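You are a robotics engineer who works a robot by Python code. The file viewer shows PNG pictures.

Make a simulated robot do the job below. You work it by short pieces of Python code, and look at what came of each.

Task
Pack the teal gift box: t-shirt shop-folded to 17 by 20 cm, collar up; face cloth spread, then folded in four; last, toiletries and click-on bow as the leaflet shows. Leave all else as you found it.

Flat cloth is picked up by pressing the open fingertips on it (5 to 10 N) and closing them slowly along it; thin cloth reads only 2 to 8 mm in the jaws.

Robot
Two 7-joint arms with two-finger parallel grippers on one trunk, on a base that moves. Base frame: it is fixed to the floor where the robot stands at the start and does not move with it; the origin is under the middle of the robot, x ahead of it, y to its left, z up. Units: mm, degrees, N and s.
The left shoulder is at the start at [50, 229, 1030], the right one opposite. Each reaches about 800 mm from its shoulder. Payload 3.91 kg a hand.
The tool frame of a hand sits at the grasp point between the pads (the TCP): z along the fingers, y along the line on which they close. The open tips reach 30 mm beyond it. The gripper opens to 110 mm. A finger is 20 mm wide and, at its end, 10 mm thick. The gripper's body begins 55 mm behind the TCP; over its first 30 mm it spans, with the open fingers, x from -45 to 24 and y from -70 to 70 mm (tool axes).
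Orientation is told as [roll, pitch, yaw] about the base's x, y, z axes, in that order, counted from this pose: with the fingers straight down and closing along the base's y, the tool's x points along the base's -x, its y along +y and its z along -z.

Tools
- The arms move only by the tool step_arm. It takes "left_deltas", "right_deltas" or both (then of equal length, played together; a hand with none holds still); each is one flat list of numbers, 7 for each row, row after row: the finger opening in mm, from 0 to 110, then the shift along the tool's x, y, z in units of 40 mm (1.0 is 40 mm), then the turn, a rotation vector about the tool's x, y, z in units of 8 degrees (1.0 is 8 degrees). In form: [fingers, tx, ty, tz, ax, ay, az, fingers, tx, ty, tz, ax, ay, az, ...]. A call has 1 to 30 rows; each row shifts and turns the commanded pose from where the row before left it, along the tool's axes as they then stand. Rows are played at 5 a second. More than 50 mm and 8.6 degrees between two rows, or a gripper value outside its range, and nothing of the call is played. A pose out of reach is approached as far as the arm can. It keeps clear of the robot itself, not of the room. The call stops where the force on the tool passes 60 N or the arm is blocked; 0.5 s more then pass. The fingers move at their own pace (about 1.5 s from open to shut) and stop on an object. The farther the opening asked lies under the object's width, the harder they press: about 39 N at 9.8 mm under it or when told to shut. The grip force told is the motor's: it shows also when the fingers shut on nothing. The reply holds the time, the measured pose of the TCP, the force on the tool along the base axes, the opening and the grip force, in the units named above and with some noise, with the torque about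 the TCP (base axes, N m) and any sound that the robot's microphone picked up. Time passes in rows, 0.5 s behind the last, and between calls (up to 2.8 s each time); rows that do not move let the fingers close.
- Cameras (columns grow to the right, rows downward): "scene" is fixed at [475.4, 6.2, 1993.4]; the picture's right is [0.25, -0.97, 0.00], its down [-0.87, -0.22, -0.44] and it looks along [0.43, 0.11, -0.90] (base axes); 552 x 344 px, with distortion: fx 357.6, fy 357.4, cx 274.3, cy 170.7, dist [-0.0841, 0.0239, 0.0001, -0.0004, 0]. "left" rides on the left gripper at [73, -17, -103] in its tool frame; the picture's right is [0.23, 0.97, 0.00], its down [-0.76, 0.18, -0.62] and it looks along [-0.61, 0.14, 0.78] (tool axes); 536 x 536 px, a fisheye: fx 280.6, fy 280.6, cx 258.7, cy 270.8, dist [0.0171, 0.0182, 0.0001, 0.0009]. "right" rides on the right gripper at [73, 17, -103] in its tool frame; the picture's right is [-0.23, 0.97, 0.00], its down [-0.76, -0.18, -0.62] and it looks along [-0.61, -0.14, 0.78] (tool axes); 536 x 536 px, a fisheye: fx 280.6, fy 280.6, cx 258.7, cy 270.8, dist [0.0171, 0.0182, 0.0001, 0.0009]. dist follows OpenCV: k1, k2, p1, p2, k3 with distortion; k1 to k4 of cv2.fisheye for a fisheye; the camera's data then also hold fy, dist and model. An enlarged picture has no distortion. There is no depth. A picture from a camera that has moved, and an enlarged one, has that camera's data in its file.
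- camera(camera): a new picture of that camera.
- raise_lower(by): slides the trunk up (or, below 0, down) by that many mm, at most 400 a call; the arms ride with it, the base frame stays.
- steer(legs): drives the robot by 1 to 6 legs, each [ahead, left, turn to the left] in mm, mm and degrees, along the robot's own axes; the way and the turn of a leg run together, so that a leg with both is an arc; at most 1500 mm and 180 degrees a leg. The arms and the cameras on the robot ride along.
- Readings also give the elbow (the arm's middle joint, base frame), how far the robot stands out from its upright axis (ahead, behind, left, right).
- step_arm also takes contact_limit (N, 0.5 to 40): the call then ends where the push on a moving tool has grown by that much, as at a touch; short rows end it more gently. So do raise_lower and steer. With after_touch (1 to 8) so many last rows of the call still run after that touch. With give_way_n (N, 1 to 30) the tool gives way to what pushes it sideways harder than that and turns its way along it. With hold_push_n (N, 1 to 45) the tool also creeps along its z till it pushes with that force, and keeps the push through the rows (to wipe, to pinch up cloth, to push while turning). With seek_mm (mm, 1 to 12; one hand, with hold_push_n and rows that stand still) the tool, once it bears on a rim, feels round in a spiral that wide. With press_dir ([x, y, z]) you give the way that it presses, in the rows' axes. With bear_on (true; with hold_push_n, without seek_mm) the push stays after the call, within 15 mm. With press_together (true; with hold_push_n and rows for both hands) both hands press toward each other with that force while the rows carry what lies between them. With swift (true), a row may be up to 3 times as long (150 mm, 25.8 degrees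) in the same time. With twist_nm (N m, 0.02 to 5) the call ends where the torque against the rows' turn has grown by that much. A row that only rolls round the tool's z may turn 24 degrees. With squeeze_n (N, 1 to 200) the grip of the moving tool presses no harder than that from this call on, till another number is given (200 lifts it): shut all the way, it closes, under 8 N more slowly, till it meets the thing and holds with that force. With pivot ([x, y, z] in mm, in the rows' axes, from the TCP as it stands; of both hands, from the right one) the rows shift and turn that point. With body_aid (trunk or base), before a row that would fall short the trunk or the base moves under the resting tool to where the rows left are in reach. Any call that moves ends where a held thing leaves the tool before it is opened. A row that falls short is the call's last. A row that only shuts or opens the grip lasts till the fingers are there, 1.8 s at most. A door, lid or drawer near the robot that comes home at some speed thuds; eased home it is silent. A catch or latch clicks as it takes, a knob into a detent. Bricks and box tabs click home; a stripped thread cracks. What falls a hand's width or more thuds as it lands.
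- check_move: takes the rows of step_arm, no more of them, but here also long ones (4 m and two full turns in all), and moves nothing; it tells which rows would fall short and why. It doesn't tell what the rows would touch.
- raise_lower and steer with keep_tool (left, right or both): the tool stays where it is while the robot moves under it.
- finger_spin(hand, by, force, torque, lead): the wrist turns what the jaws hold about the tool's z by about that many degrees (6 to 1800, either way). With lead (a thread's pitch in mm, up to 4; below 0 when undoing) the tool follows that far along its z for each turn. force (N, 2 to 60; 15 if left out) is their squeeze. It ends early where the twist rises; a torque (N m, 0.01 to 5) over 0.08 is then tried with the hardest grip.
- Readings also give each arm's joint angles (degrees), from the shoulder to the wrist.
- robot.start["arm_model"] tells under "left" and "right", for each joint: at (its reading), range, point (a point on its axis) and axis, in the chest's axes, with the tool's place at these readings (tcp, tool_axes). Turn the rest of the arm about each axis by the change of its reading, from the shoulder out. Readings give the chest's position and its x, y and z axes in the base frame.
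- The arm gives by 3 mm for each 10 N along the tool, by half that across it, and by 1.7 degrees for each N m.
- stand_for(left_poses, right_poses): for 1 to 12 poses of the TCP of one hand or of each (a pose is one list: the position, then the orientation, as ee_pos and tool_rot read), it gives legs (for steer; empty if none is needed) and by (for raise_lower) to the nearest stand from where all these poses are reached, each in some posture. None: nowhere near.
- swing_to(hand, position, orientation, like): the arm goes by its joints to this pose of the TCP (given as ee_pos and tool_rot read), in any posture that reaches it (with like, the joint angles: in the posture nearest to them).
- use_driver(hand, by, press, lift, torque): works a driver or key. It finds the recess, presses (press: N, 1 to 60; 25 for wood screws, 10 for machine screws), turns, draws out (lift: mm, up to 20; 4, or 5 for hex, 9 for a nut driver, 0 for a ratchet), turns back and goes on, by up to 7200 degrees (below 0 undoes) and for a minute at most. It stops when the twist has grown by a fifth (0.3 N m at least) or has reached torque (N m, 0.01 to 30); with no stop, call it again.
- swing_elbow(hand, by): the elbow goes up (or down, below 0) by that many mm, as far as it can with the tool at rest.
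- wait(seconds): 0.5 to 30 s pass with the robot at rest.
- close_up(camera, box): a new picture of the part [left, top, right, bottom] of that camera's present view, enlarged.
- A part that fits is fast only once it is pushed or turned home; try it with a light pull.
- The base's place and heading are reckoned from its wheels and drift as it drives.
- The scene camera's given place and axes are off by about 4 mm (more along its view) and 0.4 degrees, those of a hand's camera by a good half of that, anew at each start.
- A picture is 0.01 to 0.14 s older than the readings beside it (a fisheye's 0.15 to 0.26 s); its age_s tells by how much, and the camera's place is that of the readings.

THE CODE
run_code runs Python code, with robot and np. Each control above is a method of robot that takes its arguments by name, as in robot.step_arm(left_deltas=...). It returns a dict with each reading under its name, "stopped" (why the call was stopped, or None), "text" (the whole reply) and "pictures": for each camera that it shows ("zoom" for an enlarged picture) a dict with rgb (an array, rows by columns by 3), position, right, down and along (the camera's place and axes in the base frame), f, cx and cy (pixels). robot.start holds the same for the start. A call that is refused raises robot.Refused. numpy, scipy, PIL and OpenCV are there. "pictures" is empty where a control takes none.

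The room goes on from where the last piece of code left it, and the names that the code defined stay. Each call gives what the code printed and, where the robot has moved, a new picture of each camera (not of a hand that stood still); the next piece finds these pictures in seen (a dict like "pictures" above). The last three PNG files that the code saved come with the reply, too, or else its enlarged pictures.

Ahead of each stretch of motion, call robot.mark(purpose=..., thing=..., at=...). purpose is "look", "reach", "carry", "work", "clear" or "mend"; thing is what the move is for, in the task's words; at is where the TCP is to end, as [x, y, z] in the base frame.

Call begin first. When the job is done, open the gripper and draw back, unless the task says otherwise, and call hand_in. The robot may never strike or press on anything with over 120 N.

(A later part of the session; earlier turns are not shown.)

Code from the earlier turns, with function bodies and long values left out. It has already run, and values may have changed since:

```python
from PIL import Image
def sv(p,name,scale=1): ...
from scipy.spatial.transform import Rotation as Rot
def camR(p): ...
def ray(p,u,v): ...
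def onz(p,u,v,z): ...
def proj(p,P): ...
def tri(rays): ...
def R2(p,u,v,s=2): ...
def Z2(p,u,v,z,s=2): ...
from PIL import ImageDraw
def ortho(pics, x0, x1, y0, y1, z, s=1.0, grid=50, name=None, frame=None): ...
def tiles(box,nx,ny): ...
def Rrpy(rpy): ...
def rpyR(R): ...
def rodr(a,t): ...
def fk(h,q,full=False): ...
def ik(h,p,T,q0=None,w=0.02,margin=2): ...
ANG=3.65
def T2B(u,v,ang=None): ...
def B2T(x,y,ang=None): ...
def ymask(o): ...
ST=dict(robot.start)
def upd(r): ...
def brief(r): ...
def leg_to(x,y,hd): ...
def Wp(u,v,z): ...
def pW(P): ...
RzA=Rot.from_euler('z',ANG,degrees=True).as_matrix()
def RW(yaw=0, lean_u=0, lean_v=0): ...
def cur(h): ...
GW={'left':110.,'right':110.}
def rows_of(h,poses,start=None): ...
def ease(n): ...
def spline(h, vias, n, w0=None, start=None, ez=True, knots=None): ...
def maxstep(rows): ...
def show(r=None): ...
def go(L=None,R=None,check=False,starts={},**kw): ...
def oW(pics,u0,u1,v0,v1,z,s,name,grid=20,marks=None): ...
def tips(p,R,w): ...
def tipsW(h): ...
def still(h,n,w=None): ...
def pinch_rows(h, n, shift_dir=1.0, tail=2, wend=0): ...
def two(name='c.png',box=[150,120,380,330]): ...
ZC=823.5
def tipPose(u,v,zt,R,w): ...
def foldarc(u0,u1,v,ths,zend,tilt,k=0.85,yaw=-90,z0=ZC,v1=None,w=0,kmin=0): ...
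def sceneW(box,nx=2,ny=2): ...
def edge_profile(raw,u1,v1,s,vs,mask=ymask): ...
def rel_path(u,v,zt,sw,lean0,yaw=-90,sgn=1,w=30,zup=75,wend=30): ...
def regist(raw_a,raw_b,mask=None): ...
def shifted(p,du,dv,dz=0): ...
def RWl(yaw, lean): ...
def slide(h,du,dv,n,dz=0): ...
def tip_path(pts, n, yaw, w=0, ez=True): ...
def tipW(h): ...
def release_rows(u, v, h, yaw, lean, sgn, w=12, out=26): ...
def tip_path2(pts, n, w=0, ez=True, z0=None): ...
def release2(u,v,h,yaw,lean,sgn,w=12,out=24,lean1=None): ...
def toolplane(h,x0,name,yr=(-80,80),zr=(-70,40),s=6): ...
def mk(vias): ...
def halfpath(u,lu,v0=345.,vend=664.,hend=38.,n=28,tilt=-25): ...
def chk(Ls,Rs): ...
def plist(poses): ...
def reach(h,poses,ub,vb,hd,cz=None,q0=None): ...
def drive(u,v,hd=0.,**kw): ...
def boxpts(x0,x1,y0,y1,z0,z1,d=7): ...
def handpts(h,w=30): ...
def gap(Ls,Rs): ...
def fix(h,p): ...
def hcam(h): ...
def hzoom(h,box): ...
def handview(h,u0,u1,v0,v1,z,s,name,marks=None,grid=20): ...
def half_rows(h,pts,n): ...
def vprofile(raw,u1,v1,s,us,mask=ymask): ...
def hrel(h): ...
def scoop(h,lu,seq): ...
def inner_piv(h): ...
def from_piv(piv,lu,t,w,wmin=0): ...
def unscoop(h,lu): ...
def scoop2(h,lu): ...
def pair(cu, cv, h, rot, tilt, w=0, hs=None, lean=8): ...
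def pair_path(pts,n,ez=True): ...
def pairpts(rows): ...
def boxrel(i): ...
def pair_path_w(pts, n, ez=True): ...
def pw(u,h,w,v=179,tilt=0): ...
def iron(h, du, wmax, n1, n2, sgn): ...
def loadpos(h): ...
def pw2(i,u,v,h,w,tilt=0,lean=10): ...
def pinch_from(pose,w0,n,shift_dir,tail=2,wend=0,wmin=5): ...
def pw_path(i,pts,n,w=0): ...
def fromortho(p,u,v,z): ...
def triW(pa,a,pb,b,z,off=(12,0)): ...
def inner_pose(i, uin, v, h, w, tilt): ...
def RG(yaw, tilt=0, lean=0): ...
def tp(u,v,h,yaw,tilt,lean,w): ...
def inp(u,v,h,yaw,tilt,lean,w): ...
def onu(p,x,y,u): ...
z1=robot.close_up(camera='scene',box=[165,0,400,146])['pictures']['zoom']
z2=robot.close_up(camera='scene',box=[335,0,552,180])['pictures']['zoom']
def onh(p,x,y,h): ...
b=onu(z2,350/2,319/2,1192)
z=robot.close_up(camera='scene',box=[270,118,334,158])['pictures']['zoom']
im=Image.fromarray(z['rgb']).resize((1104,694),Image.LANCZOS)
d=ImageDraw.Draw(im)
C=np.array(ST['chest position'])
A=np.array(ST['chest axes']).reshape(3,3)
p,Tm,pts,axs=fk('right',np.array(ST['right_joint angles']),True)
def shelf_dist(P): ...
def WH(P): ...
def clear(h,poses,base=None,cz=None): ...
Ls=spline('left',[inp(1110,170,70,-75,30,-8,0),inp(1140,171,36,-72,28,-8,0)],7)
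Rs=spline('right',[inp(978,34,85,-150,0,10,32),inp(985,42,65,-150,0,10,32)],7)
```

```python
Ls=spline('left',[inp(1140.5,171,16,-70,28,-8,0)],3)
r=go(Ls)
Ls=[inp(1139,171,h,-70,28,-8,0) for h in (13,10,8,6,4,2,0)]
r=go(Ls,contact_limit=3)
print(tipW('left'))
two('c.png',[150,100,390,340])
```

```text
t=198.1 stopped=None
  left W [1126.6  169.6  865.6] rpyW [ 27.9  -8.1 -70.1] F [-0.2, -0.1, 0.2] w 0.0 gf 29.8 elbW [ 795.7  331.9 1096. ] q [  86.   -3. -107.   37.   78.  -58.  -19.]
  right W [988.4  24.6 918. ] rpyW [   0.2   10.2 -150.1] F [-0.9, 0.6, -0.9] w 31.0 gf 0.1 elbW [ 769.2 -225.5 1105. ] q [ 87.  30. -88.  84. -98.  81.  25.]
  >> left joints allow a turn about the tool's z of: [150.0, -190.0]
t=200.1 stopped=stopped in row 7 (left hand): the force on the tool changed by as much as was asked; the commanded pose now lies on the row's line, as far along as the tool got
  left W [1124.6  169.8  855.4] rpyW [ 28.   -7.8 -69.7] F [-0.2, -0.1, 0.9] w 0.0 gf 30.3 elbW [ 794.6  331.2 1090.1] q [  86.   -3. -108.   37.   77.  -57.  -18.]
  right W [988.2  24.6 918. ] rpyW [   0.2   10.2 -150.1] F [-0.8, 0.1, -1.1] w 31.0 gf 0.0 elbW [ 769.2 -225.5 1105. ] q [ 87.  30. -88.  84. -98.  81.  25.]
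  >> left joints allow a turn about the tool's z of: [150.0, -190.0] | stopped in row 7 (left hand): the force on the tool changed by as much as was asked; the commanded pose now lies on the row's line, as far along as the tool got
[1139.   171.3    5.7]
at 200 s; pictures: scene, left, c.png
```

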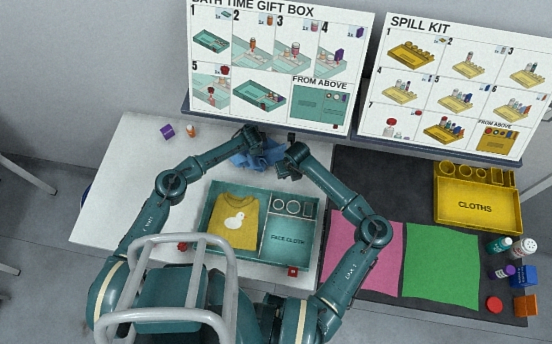

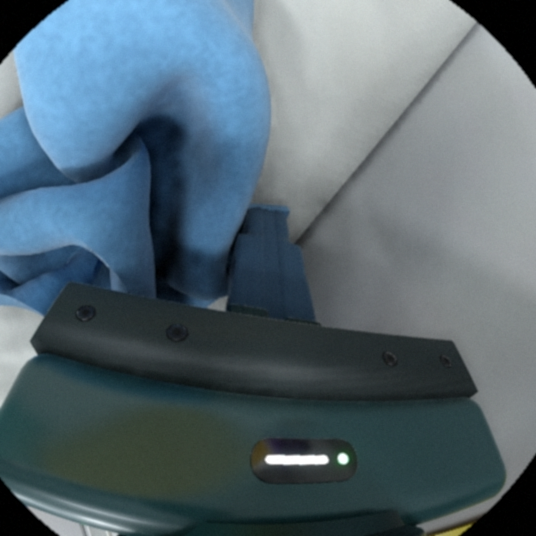

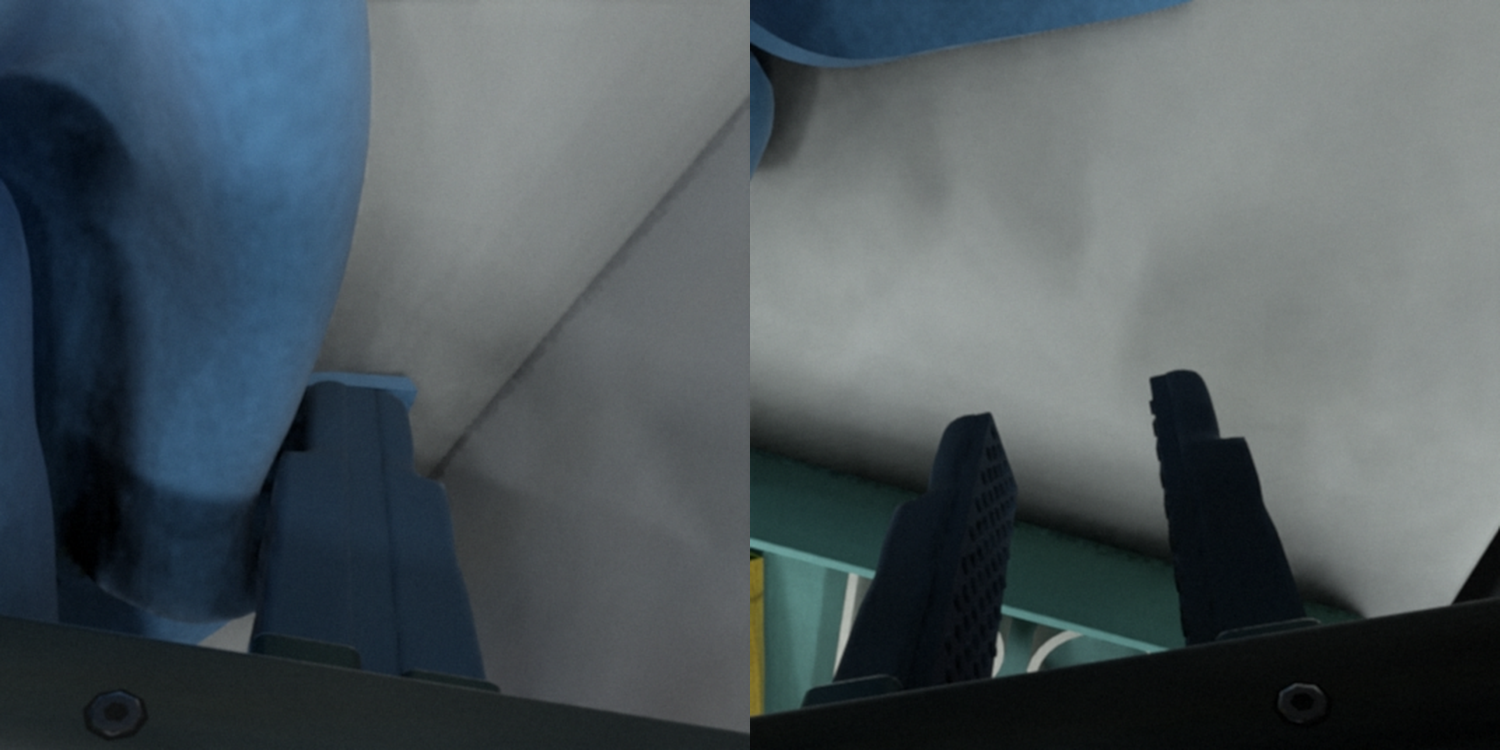

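```python
robot.mark(purpose='work',thing='face cloth, drawn away from the wall by its far corner',at=[float(x) for x in Wp(1083,170,ZC+32)])
n=12; s=ease(n)
Ls=[inp(1139,171.3,4.8,-70,28,-8,0)]
for x in s:
    t=28-32*x; Ls.append(inp(1139-71*x,171.3+2*x,1.0+3.8*max(t,0)/28,-70,t,-8+2*x,float(np.interp(x,[0,.1,.7,1],[0,0,29,29]))))
print(clear('left',Ls)); go(Ls,check=True)
r=go(Ls+Ls[-1:],hold_push_n=4)
print(tipW('left'))
a,pl=handview('left',1000,1130,110,240,ZC+2,6,'l.png')
b,pr=handview('right',900,1140,-20,260,ZC+2,3.5,'r.png')
two('c.png',[150,100,390,340])
```

```text
(np.float64(14.7), [89, 87, 85, 81, 78, 76, 74, 74, 73, 73, 73, 73, 74])
{'left_deltas': array([5.4, 3.5])}
every row is in reach
t=202.2 stopped=None
  left W [1101.7  179.3  857.6] rpyW [  8.4  -7.  -70.1] F [1.7, 0.2, 5.9] w 28.7 gf 0.0 elbW [ 786.1  289.4 1082.1] q [ 83. -11. -95.  12.  92. -72. -46.]
  right W [988.   24.9 918.2] rpyW [   0.2   10.2 -150.1] F [-1.2, 0.7, -0.9] w 31.0 gf 0.0 elbW [ 769.2 -225.5 1105. ] q [ 87.  30. -88.  84. -98.  81.  25.]
  >> left hand out of reach, approached as far as the arm can: row 9 (row 9: the arm is stretched; short by 4.0 mm and 3.0 degrees) | left joints allow a turn about the tool's z of: [0.0, -160.0]
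[1107.   177.4    4.6]
at 202 s; pictures: scene, left, l.png, r.png, c.png
```

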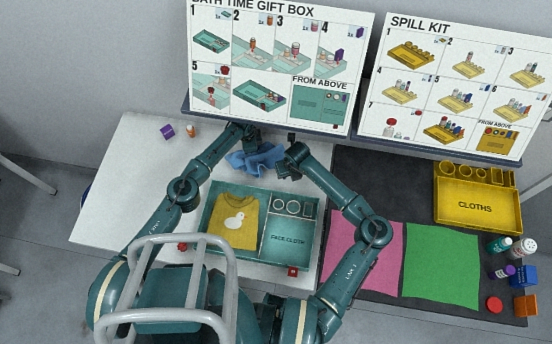

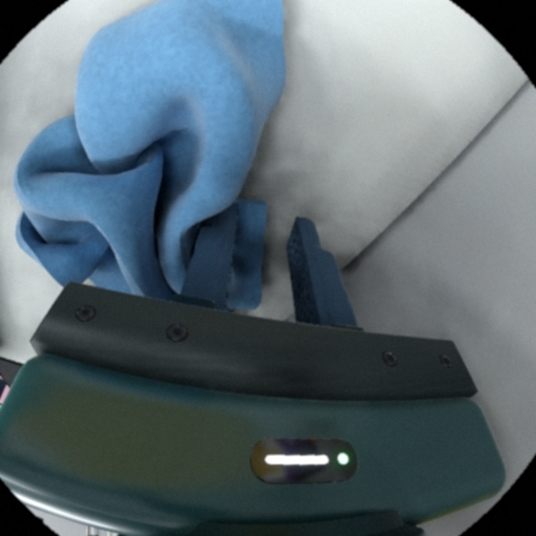

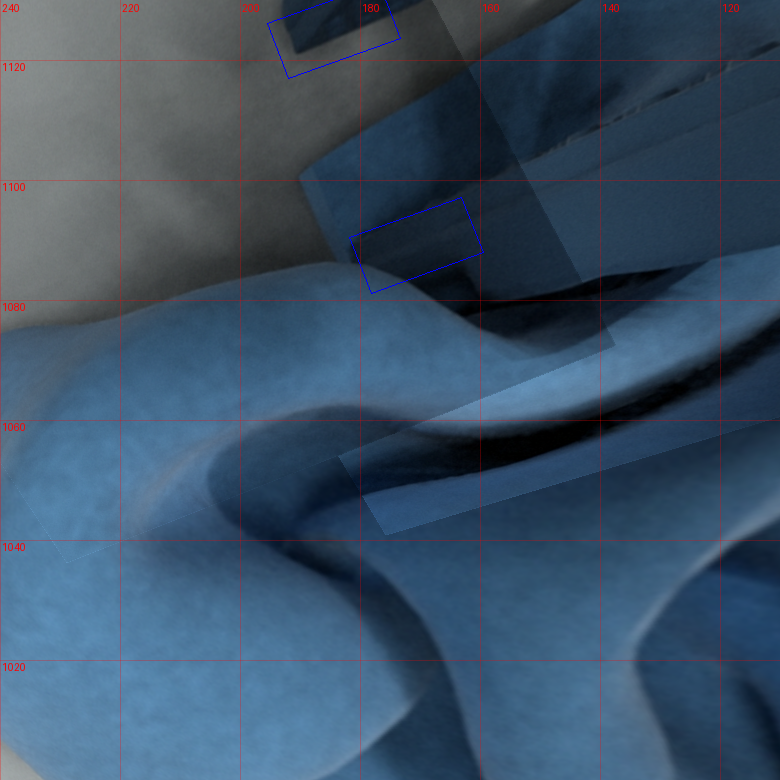

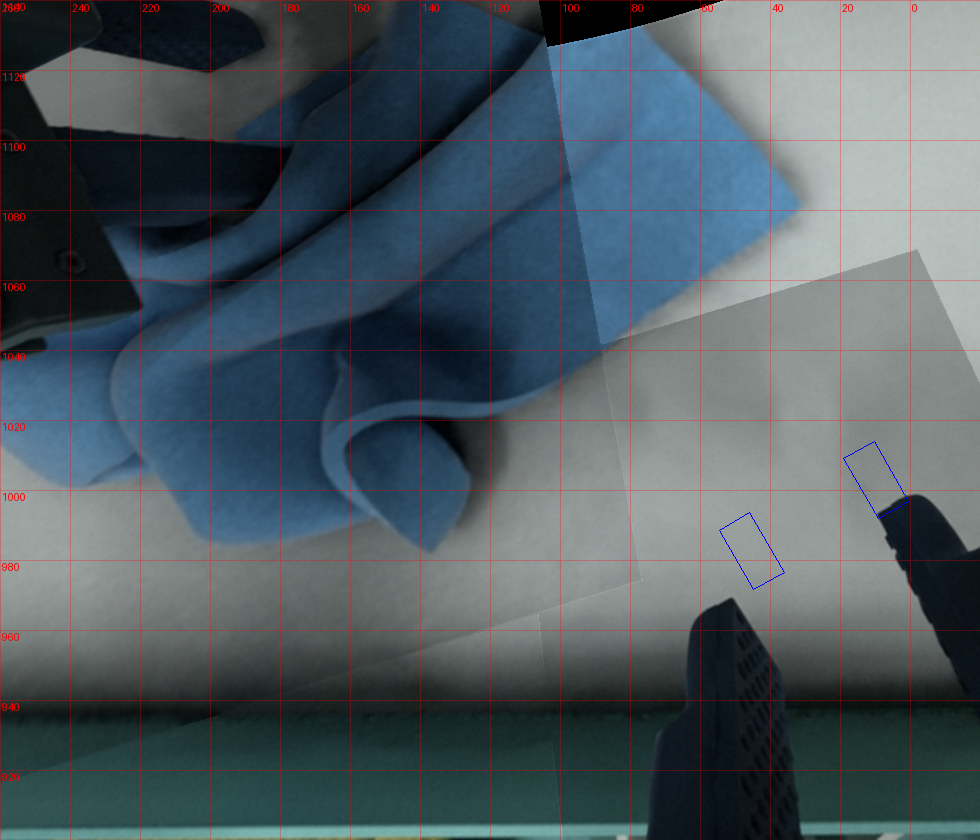

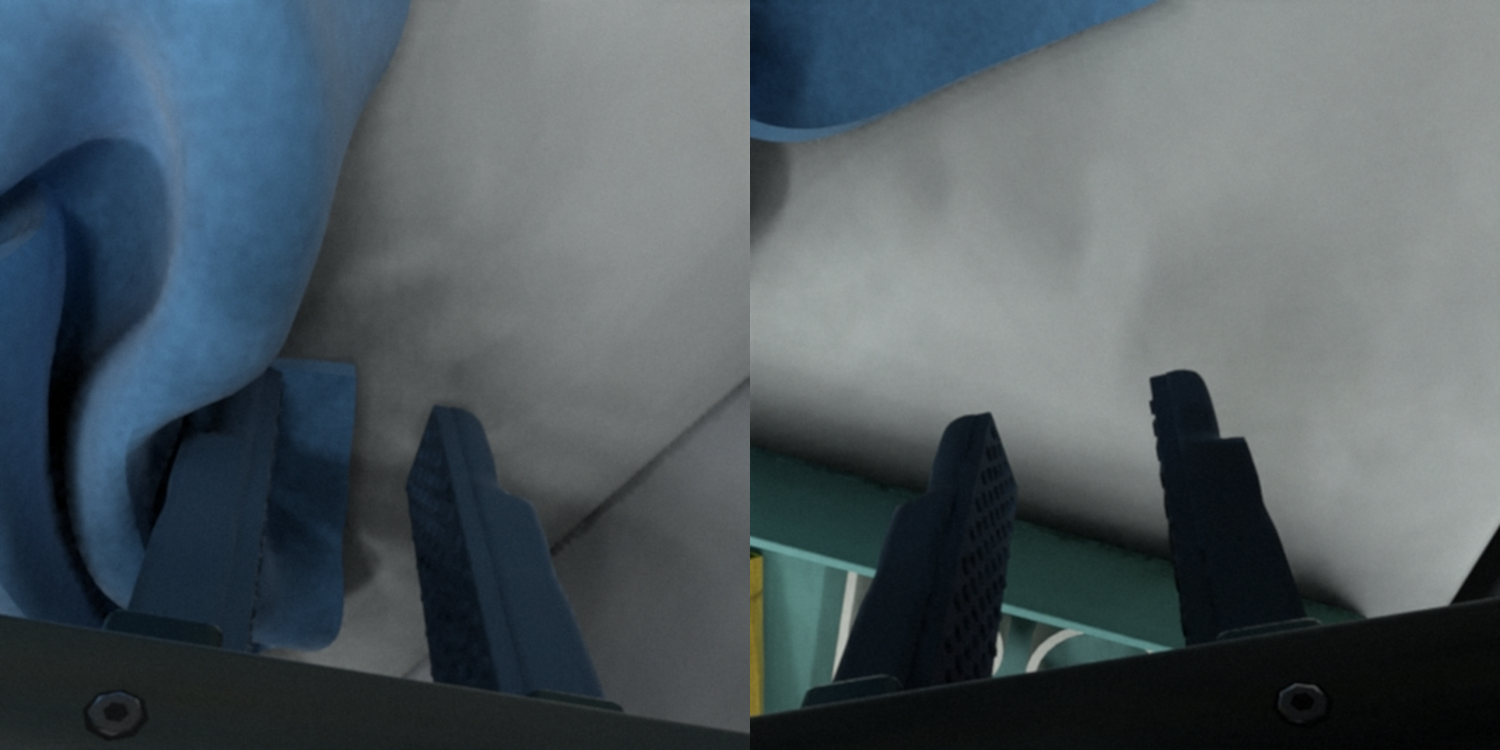

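```python
for uu in (1060,1050,1040):
    print(uu,[round(reach('left',[inp(uu,173,1,-70,-4,ln,29)],438.2,138.3,0.1)[0],1) for ln in(-6,-8)])
p,R=cur('left'); q=WH((p+R[:,2]*30-R[:,1]*28.7/2)[None])[0]; print(q)
Ls=[]
for x in ease(9):
    t=8.4-12.4*x**1.6; Ls.append(inp(q[0]+(1044-q[0])*x,q[1]+4*x,1.2+(q[2]-1.2)*max(t,0)/8.4,-70,t,-7,29))
Rs=spline('right',[inp(1030,50,55,-143,-2,11,32),inp(1072,58,34,-138,-4,12,32)],9)
print(clear('left',Ls),clear('right',Rs),gap(Ls,Rs))
```

```text
1060 [np.float64(7.8), np.float64(3.7)]
1050 [np.float64(0.0), np.float64(0.0)]
1040 [np.float64(0.0), np.float64(0.0)]
[1093.7  172.3    2.6]
(np.float64(0.0), [73, 72, 72, 72, 73, 73, 74, 75, 75]) (np.float64(0.0), [27, 28, 31, 34, 39, 44, 48, 53, 55]) [72. 64. 56. 51. 51. 54. 54. 52. 51.]
at 202 s; pictures: none, as the robot has not moved
```

```python
r=go(Ls,Rs)
print(tipW('left'),tipW('right'))
a,pl=handview('left',980,1110,110,240,ZC+2,6,'l.png')
b,pr=handview('right',980,1140,-20,140,ZC+2,5,'r.png')
two('c.png',[130,80,410,360])
```

```text
t=204.5 stopped=None
  left W [1059.9  185.   854.1] rpyW [ -3.9  -7.2 -70. ] F [3.8, 0.3, 7.2] w 29.0 gf 0.5 elbW [ 795.5  339.9 1080. ] q [ 82.  -2. -91.  28.  95. -80. -42.]
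  right W [1078.8   40.3  885.8] rpyW [  -4.1   12.  -138.3] F [-1.0, 0.5, -0.9] w 31.0 gf 0.1 elbW [ 794.9 -138.7 1083.9] q [ 83.  13. -84.  45. -92.  77. -11.]
  >> left joints allow a turn about the tool's z of: [130.0, -210.0] | right joints allow a turn about the tool's z of: [180.0, -160.0]
[1059.3  180.8    0.9] [1082.   46.   33.]
at 205 s; pictures: scene, right, left, l.png, r.png, c.png
```

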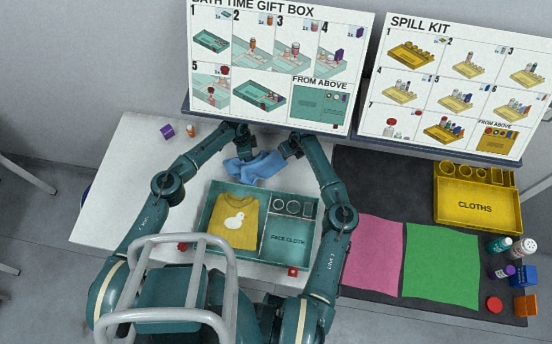

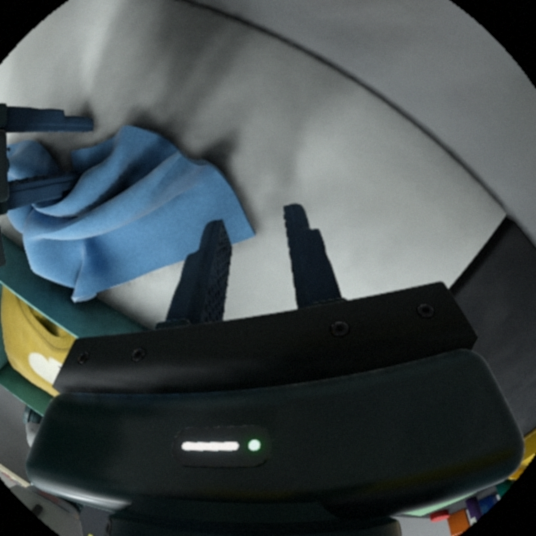

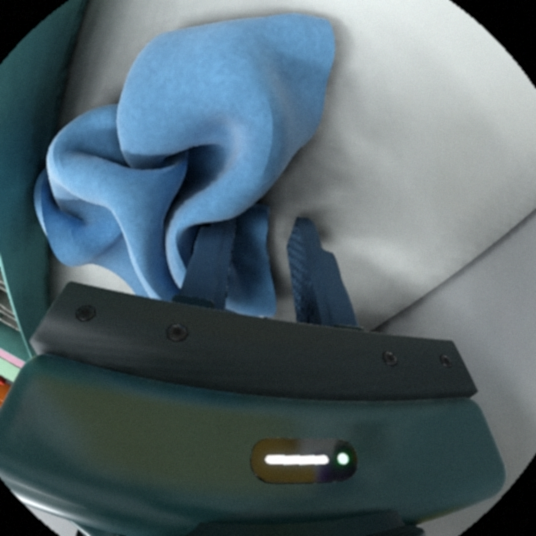

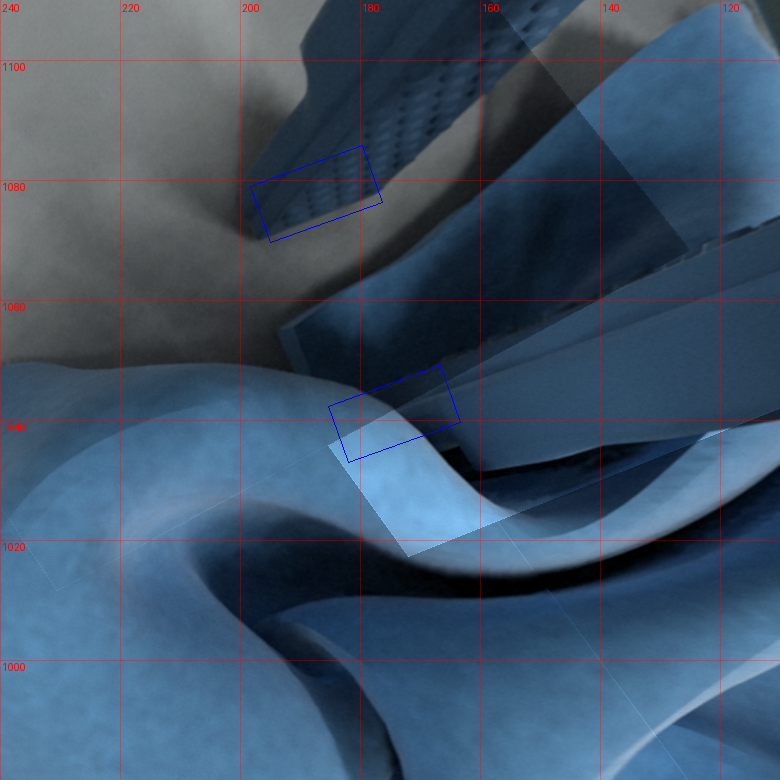

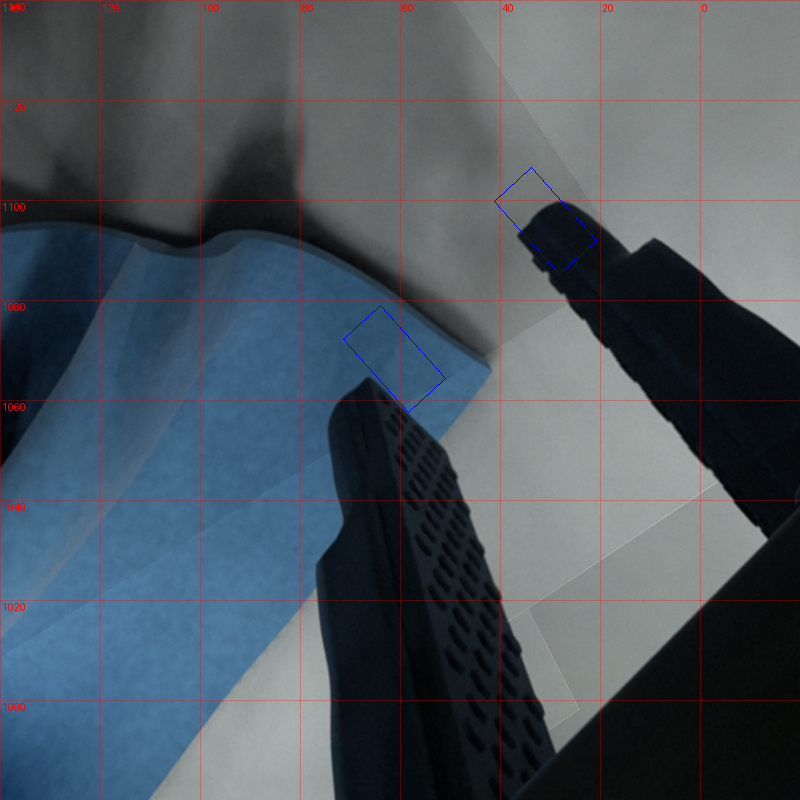

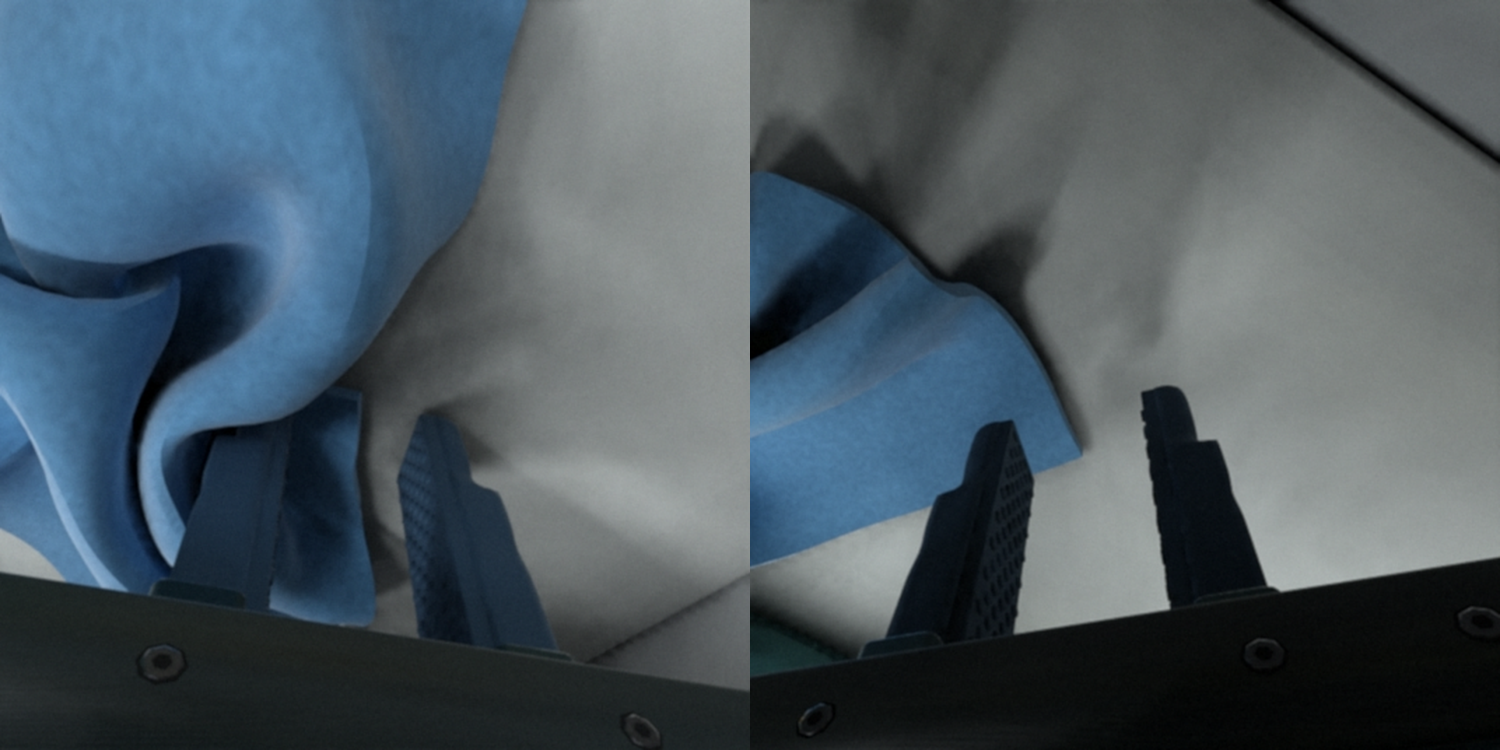

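```python
robot.mark(purpose='reach',thing='right corner of the face cloth',at=[float(x) for x in Wp(1070,51,ZC+32)])
Rs=spline('right',[inp(1061,63.5,18,-129,-4,9,31),inp(1059.2,64.6,8,-127,-4,8,31)],5)
print(clear('right',Rs),gap(still('left',5),Rs))
r=go(None,Rs)
Rs=[inp(1059.2,64.6,h,-127,-4,8,31) for h in (6,4,2,0,-2)]
r=go(None,Rs,contact_limit=4)
print(tipW('left'),tipW('right'))
two('c.png',[170,130,350,310])
```

```text
(np.float64(0.0), [56, 57, 62, 67, 73]) [51. 51. 50. 49. 48.]
t=206.2 stopped=None
  left W [1059.8  185.1  854.1] rpyW [ -3.9  -7.2 -70. ] F [3.1, -0.1, 7.1] w 29.0 gf 0.2 elbW [ 795.5  339.9 1080. ] q [ 82.  -2. -91.  28.  95. -80. -42.]
  right W [1071.3   50.9  860.4] rpyW [  -3.8    8.1 -126.8] F [-1.0, 0.8, -0.8] w 31.0 gf 0.0 elbW [ 796.4 -109.8 1074.9] q [ 81.   8. -86.  37. -91.  79. -24.]
  >> right joints allow a turn about the tool's z of: [190.0, -140.0]
t=207.9 stopped=stopped in row 5 (right hand): the force on the tool changed by as much as was asked; the commanded pose now lies on the row's line, as far along as the tool got
  left W [1059.5  185.2  854.5] rpyW [ -3.9  -7.3 -70. ] F [0.6, 0.6, 1.8] w 29.0 gf 0.0 elbW [ 795.4  341.  1080. ] q [ 83.  -1. -91.  28.  95. -80. -42.]
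  right W [1070.7   50.7  853.4] rpyW [  -4.2    7.8 -126.9] F [0.7, 0.0, 1.9] w 31.0 gf 0.1 elbW [ 796.8 -106.9 1071.6] q [ 81.   7. -86.  36. -91.  79. -25.]
  >> right joints allow a turn about the tool's z of: [190.0, -140.0] | stopped in row 5 (right hand): the force on the tool changed by as much as was asked; the commanded pose now lies on the row's line, as far along as the tool got
[1058.9  181.     1.3] [1071.4   55.3    0.3]
at 208 s; pictures: scene, right, c.png
```

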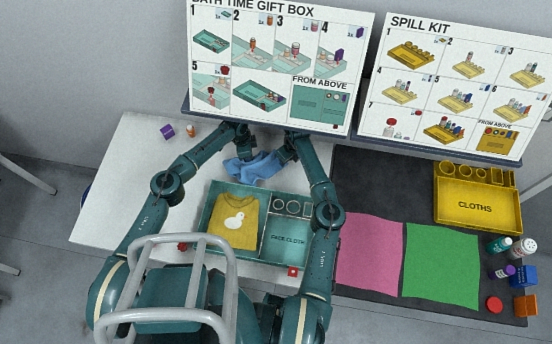

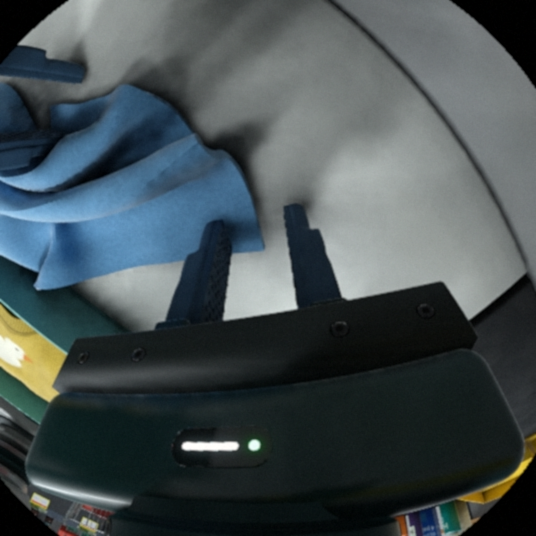

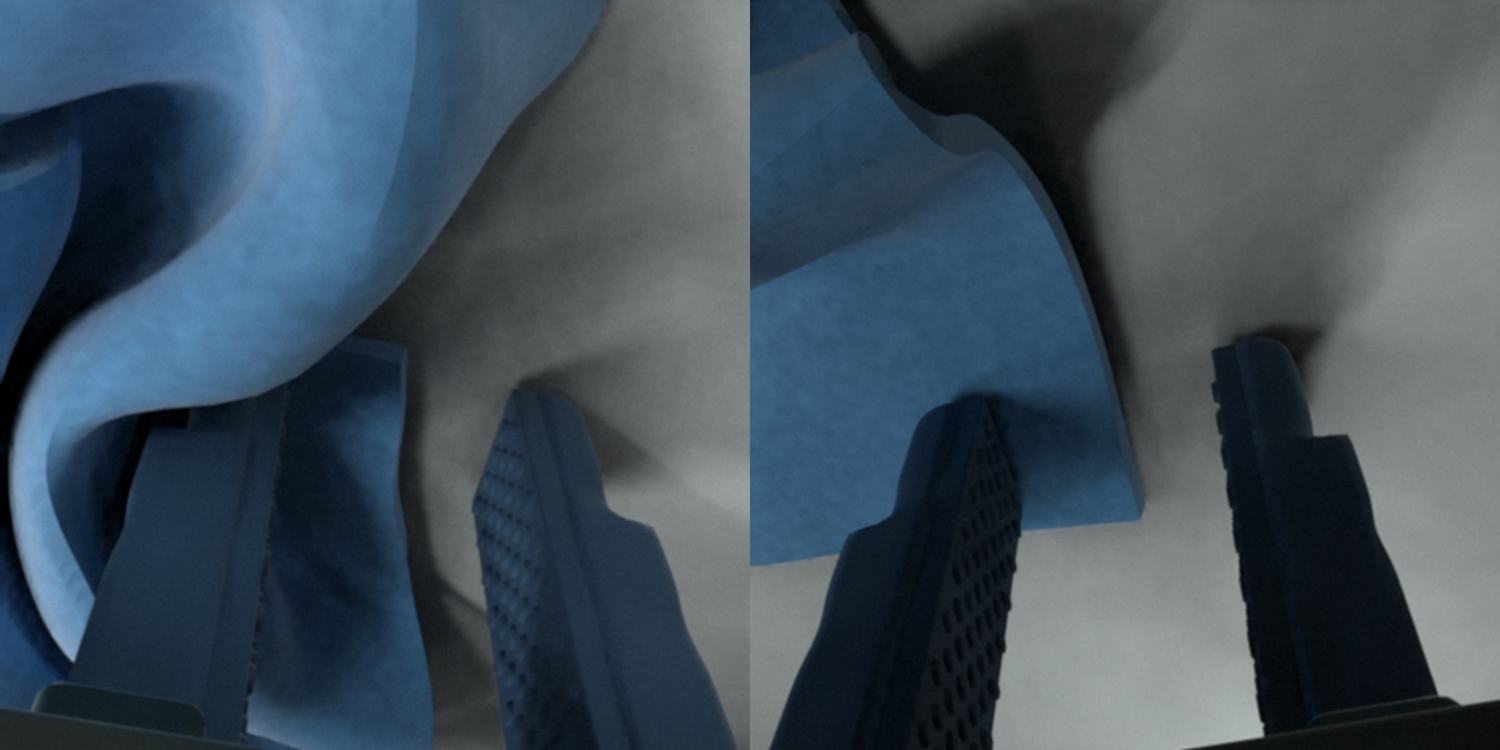

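```python
robot.mark(purpose='reach',thing='face cloth corners',at=[float(x) for x in Wp(1047,181,ZC+31)])
def pressed(h,dz):
    p,R=cur(h); return (p-[0,0,dz],R,GW[h])
a=pressed('left',1.0); b=pressed('right',0.9)
Ls=[a]+pinch_from(a,29,7,-1,wmin=4); Rs=[b]+pinch_from(b,31,7,-1,wmin=4)
r=go(Ls,Rs)
print(tipW('left'),tipW('right'))
two('c.png',[170,130,350,310])
```

```text
t=211.0 stopped=None
  left W [1046.6  180.9  854.9] rpyW [ -3.8  -7.3 -70. ] F [0.1, 0.1, 3.4] w 2.6 gf 39.3 elbW [ 795.7  362.3 1079. ] q [ 82.   2. -91.  37.  94. -80. -36.]
  right W [1059.9   60.   857.6] rpyW [  -4.2    8.3 -126.9] F [-1.5, 0.2, 8.7] w 2.6 gf 39.2 elbW [ 795.9 -119.  1072. ] q [ 81.   9. -86.  42. -91.  79. -21.]
  >> left joints allow a turn about the tool's z of: [130.0, -210.0] | right joints allow a turn about the tool's z of: [190.0, -150.0]
[1046.1  176.7    1.7] [1060.7   64.8    4.5]
at 211 s; pictures: scene, right, left, c.png
```

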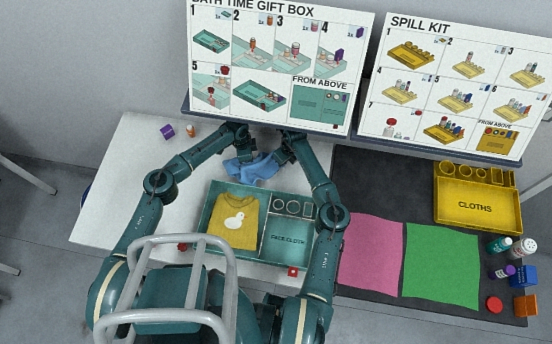

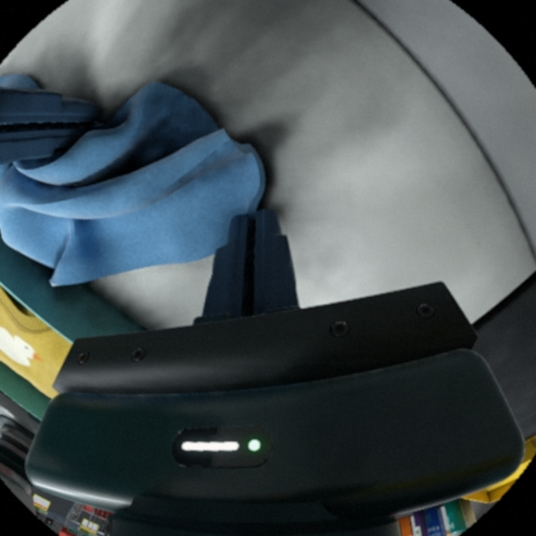

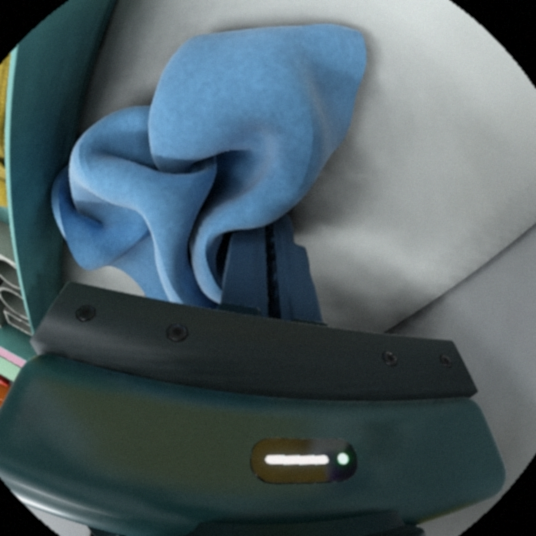

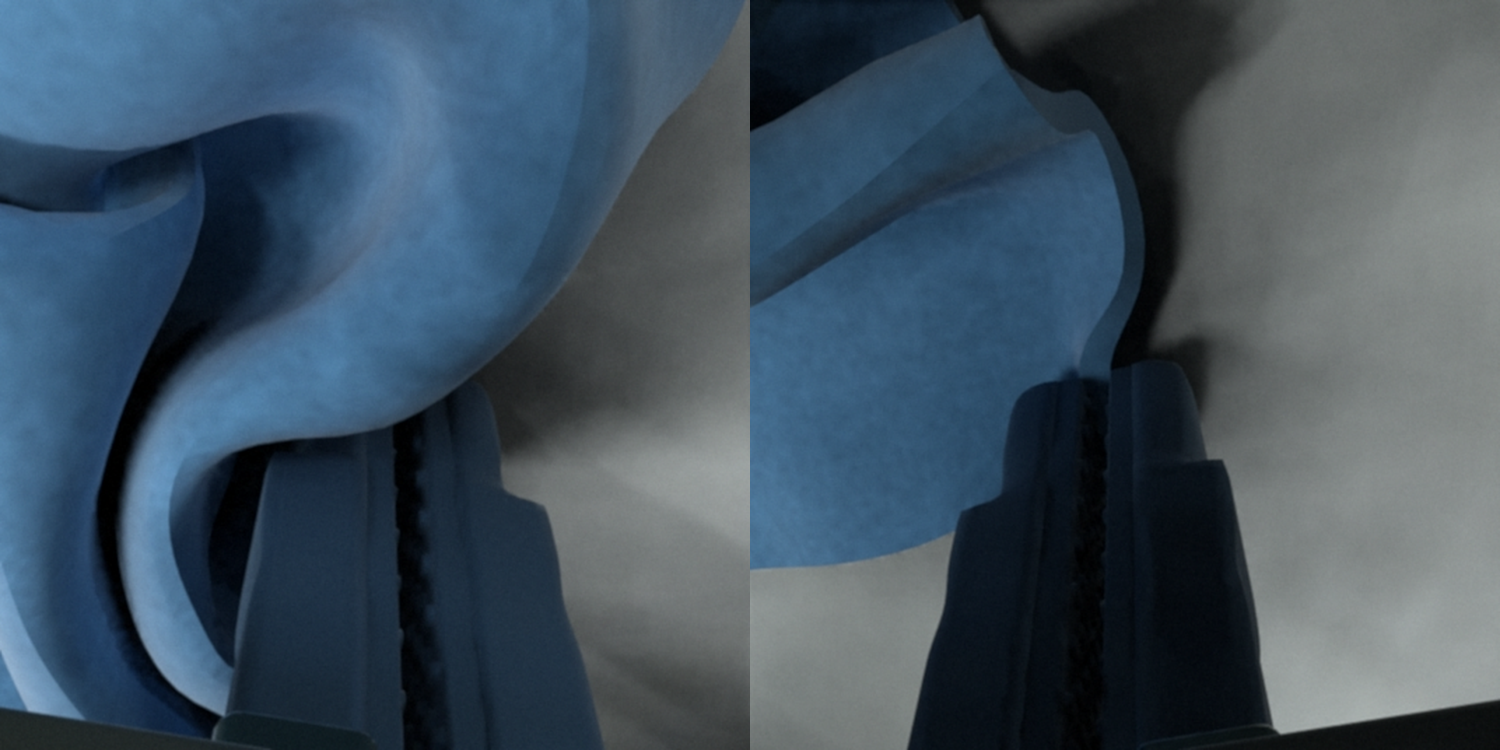

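```python
robot.mark(purpose='carry',thing='face cloth, lifted by two corners to hang it out',at=[float(x) for x in Wp(985,135,ZC+150)])
Ls=spline('left',[tp(1043,184,25,-73,3,-8,0),tp(1022,215,75,-83,20,-9,0),tp(995,238,130,-90,30,-10,0)],11)
Rs=spline('right',[tp(1055,60,27,-121,3,8,0),tp(1026,45,75,-102,20,9,0),tp(995,33,130,-90,30,10,0)],11)
print(clear('left',Ls),clear('right',Rs),gap(Ls,Rs)); go(Ls,Rs,check=True)
r=go(Ls,Rs)
two('c.png',[110,60,420,370])
z=robot.close_up(camera='scene',box=[205,115,335,205])['pictures']['zoom']; sv(np.array(Image.fromarray(z['rgb']).resize((1104,694),Image.LANCZOS)),'z.png')
```

```text
(np.float64(0.0), [71, 64, 56, 48, 42, 37, 35, 36, 41, 47, 52]) (np.float64(0.0), [72, 64, 56, 49, 43, 38, 35, 35, 40, 46, 52]) [ 38.  41.  44.  44.  48.  53.  61.  73.  86.  97. 105.]
{'left_deltas': array([19.1,  4.7]), 'right_deltas': array([19.9,  5.6])}
every row is in reach
t=213.7 stopped=None
  left W [982.1 241.8 978. ] rpyW [ 29.6  -9.8 -89.9] F [0.1, 0.4, -0.4] w 2.3 gf 39.5 elbW [ 747.6  535.3 1149.8] q [ 96.  36. -95. 103.  70. -69. -16.]
  right W [980.7  28.2 974.8] rpyW [ 29.5   9.6 -90. ] F [0.0, -0.3, -0.1] w 2.3 gf 38.8 elbW [ 746.6 -265.1 1133. ] q [  92.   38.  -90.  104. -112.   71.  -18.]
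  >> left joints allow a turn about the tool's z of: [160.0, -250.0] | right joints allow a turn about the tool's z of: [230.0, -160.0]
at 214 s; pictures: scene, right, left, c.png, z.png
```

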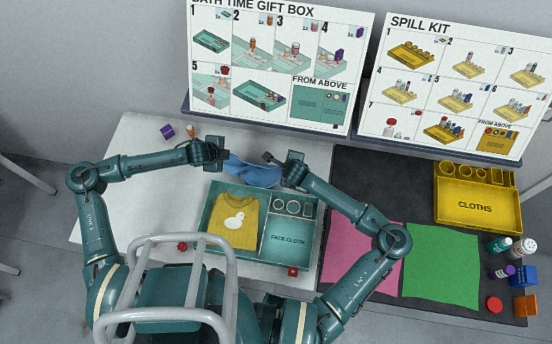

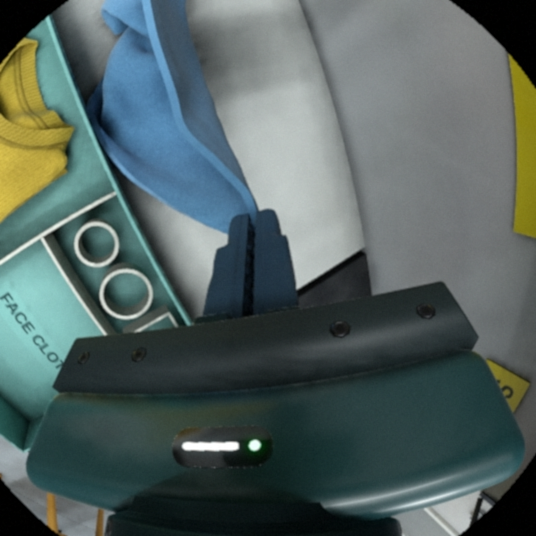

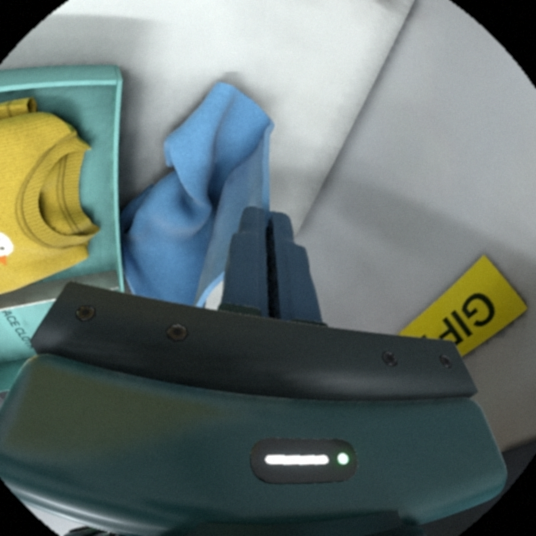

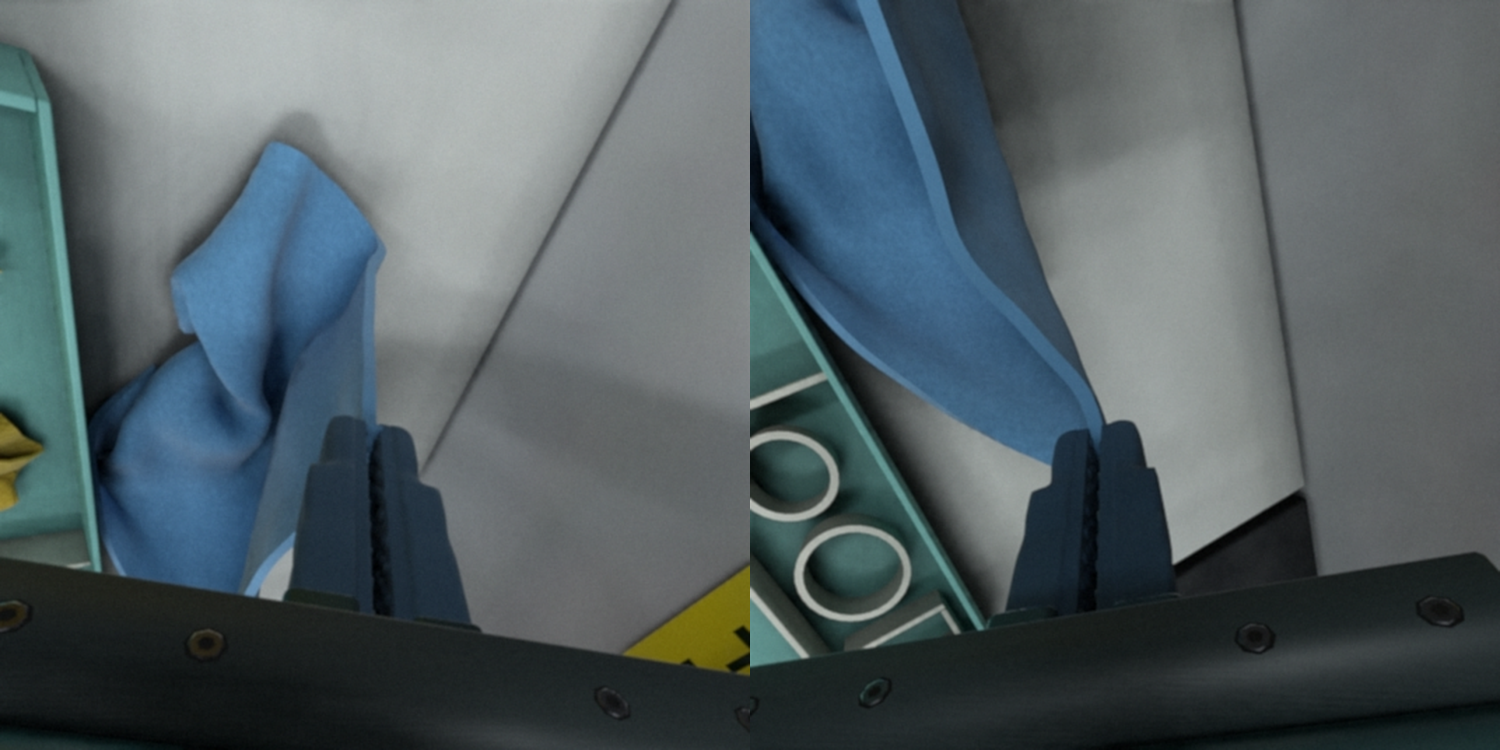

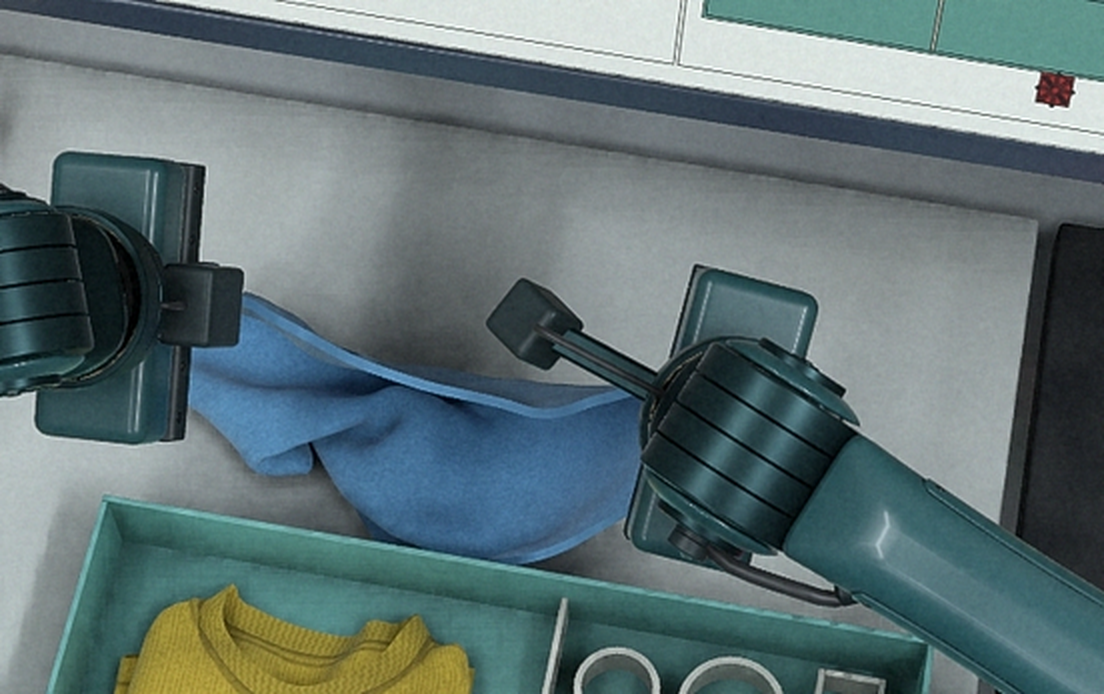

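```python
robot.mark(purpose='carry',thing='face cloth, hung out by two corners',at=[float(x) for x in Wp(925,180,ZC+345)])
Ls=spline('left',[tp(968,255,200,-90,35,-10,0),tp(946,280,265,-90,33,-10,0),tp(938,300,325,-90,28,-10,0)],11)
Rs=spline('right',[tp(968,42,200,-90,35,10,0),tp(946,61,265,-90,33,10,0),tp(938,78,325,-90,28,10,0)],11)
print(clear('left',Ls),clear('right',Rs),gap(Ls,Rs)); c=go(Ls,Rs,check=True)
if min(clear('left',Ls)[1]+clear('right',Rs)[1])>15 and 'every row' in c['text']:
    r=go(Ls,Rs)
    two('c.png',[90,20,440,370])
    z=robot.close_up(camera='scene',box=[170,105,320,215])['pictures']['zoom']; sv(np.array(Image.fromarray(z['rgb']).resize((1104,694),Image.LANCZOS)),'z.png')
```

```text
(np.float64(0.0), [53, 44, 31, 27, 21, 15, 19, 21, 31, 39, 35]) (np.float64(0.0), [54, 46, 32, 27, 22, 15, 19, 21, 31, 39, 35]) [104. 106. 108. 110. 113. 115. 117. 119. 121. 122. 122.]
{'left_deltas': array([26.3,  1.6]), 'right_deltas': array([26.1,  1.6])}
every row is in reach
at 214 s; pictures: scene
```

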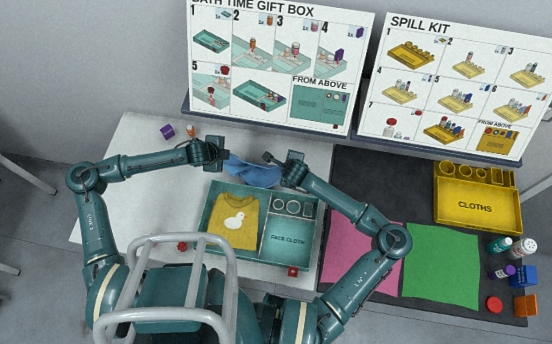

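```python
Ls=spline('left',[tp(955,255,200,-90,35,-10,0),tp(932,280,262,-90,33,-10,0),tp(926,300,328,-90,26,-10,0)],11)
Rs=spline('right',[tp(955,42,200,-90,35,10,0),tp(932,61,262,-90,33,10,0),tp(926,78,328,-90,26,10,0)],11)
cl=clear('left',Ls),clear('right',Rs); print(cl); c=go(Ls,Rs,check=True)
if min(cl[0][1]+cl[1][1])>22 and 'every row' in c['text']:
    r=go(Ls,Rs)
    two('c.png',[90,20,440,370])
    z=robot.close_up(camera='scene',box=[170,105,320,215])['pictures']['zoom']; sv(np.array(Image.fromarray(z['rgb']).resize((1104,694),Image.LANCZOS)),'z.png')
```

```text
((np.float64(0.0), [55, 46, 37, 37, 33, 30, 33, 32, 39, 48, 44]), (np.float64(0.0), [56, 48, 38, 37, 34, 29, 33, 32, 39, 48, 44]))
{'left_deltas': array([27.7,  2.3]), 'right_deltas': array([27.5,  2.3])}
every row is in reach
t=217.0 stopped=None
  left W [ 911.8  305.8 1177.4] rpyW [ 26.4 -10.1 -90.4] F [0.3, -2.0, -0.4] w 2.3 gf 39.1 elbW [ 690.1  577.1 1229. ] q [118.  46. -82. 104.  98. -90. -28.]
  right W [ 911.8   74.  1177.7] rpyW [ 26.5  10.3 -89.5] F [0.3, 1.6, 0.0] w 2.3 gf 38.3 elbW [ 747. -225. 1233.] q [113.  29. -76.  99. -88.  94. -16.]
  >> left joints allow a turn about the tool's z of: [140.0, -200.0] | right joints allow a turn about the tool's z of: [190.0, -150.0]
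at 218 s; pictures: scene, right, left, c.png, z.png
```

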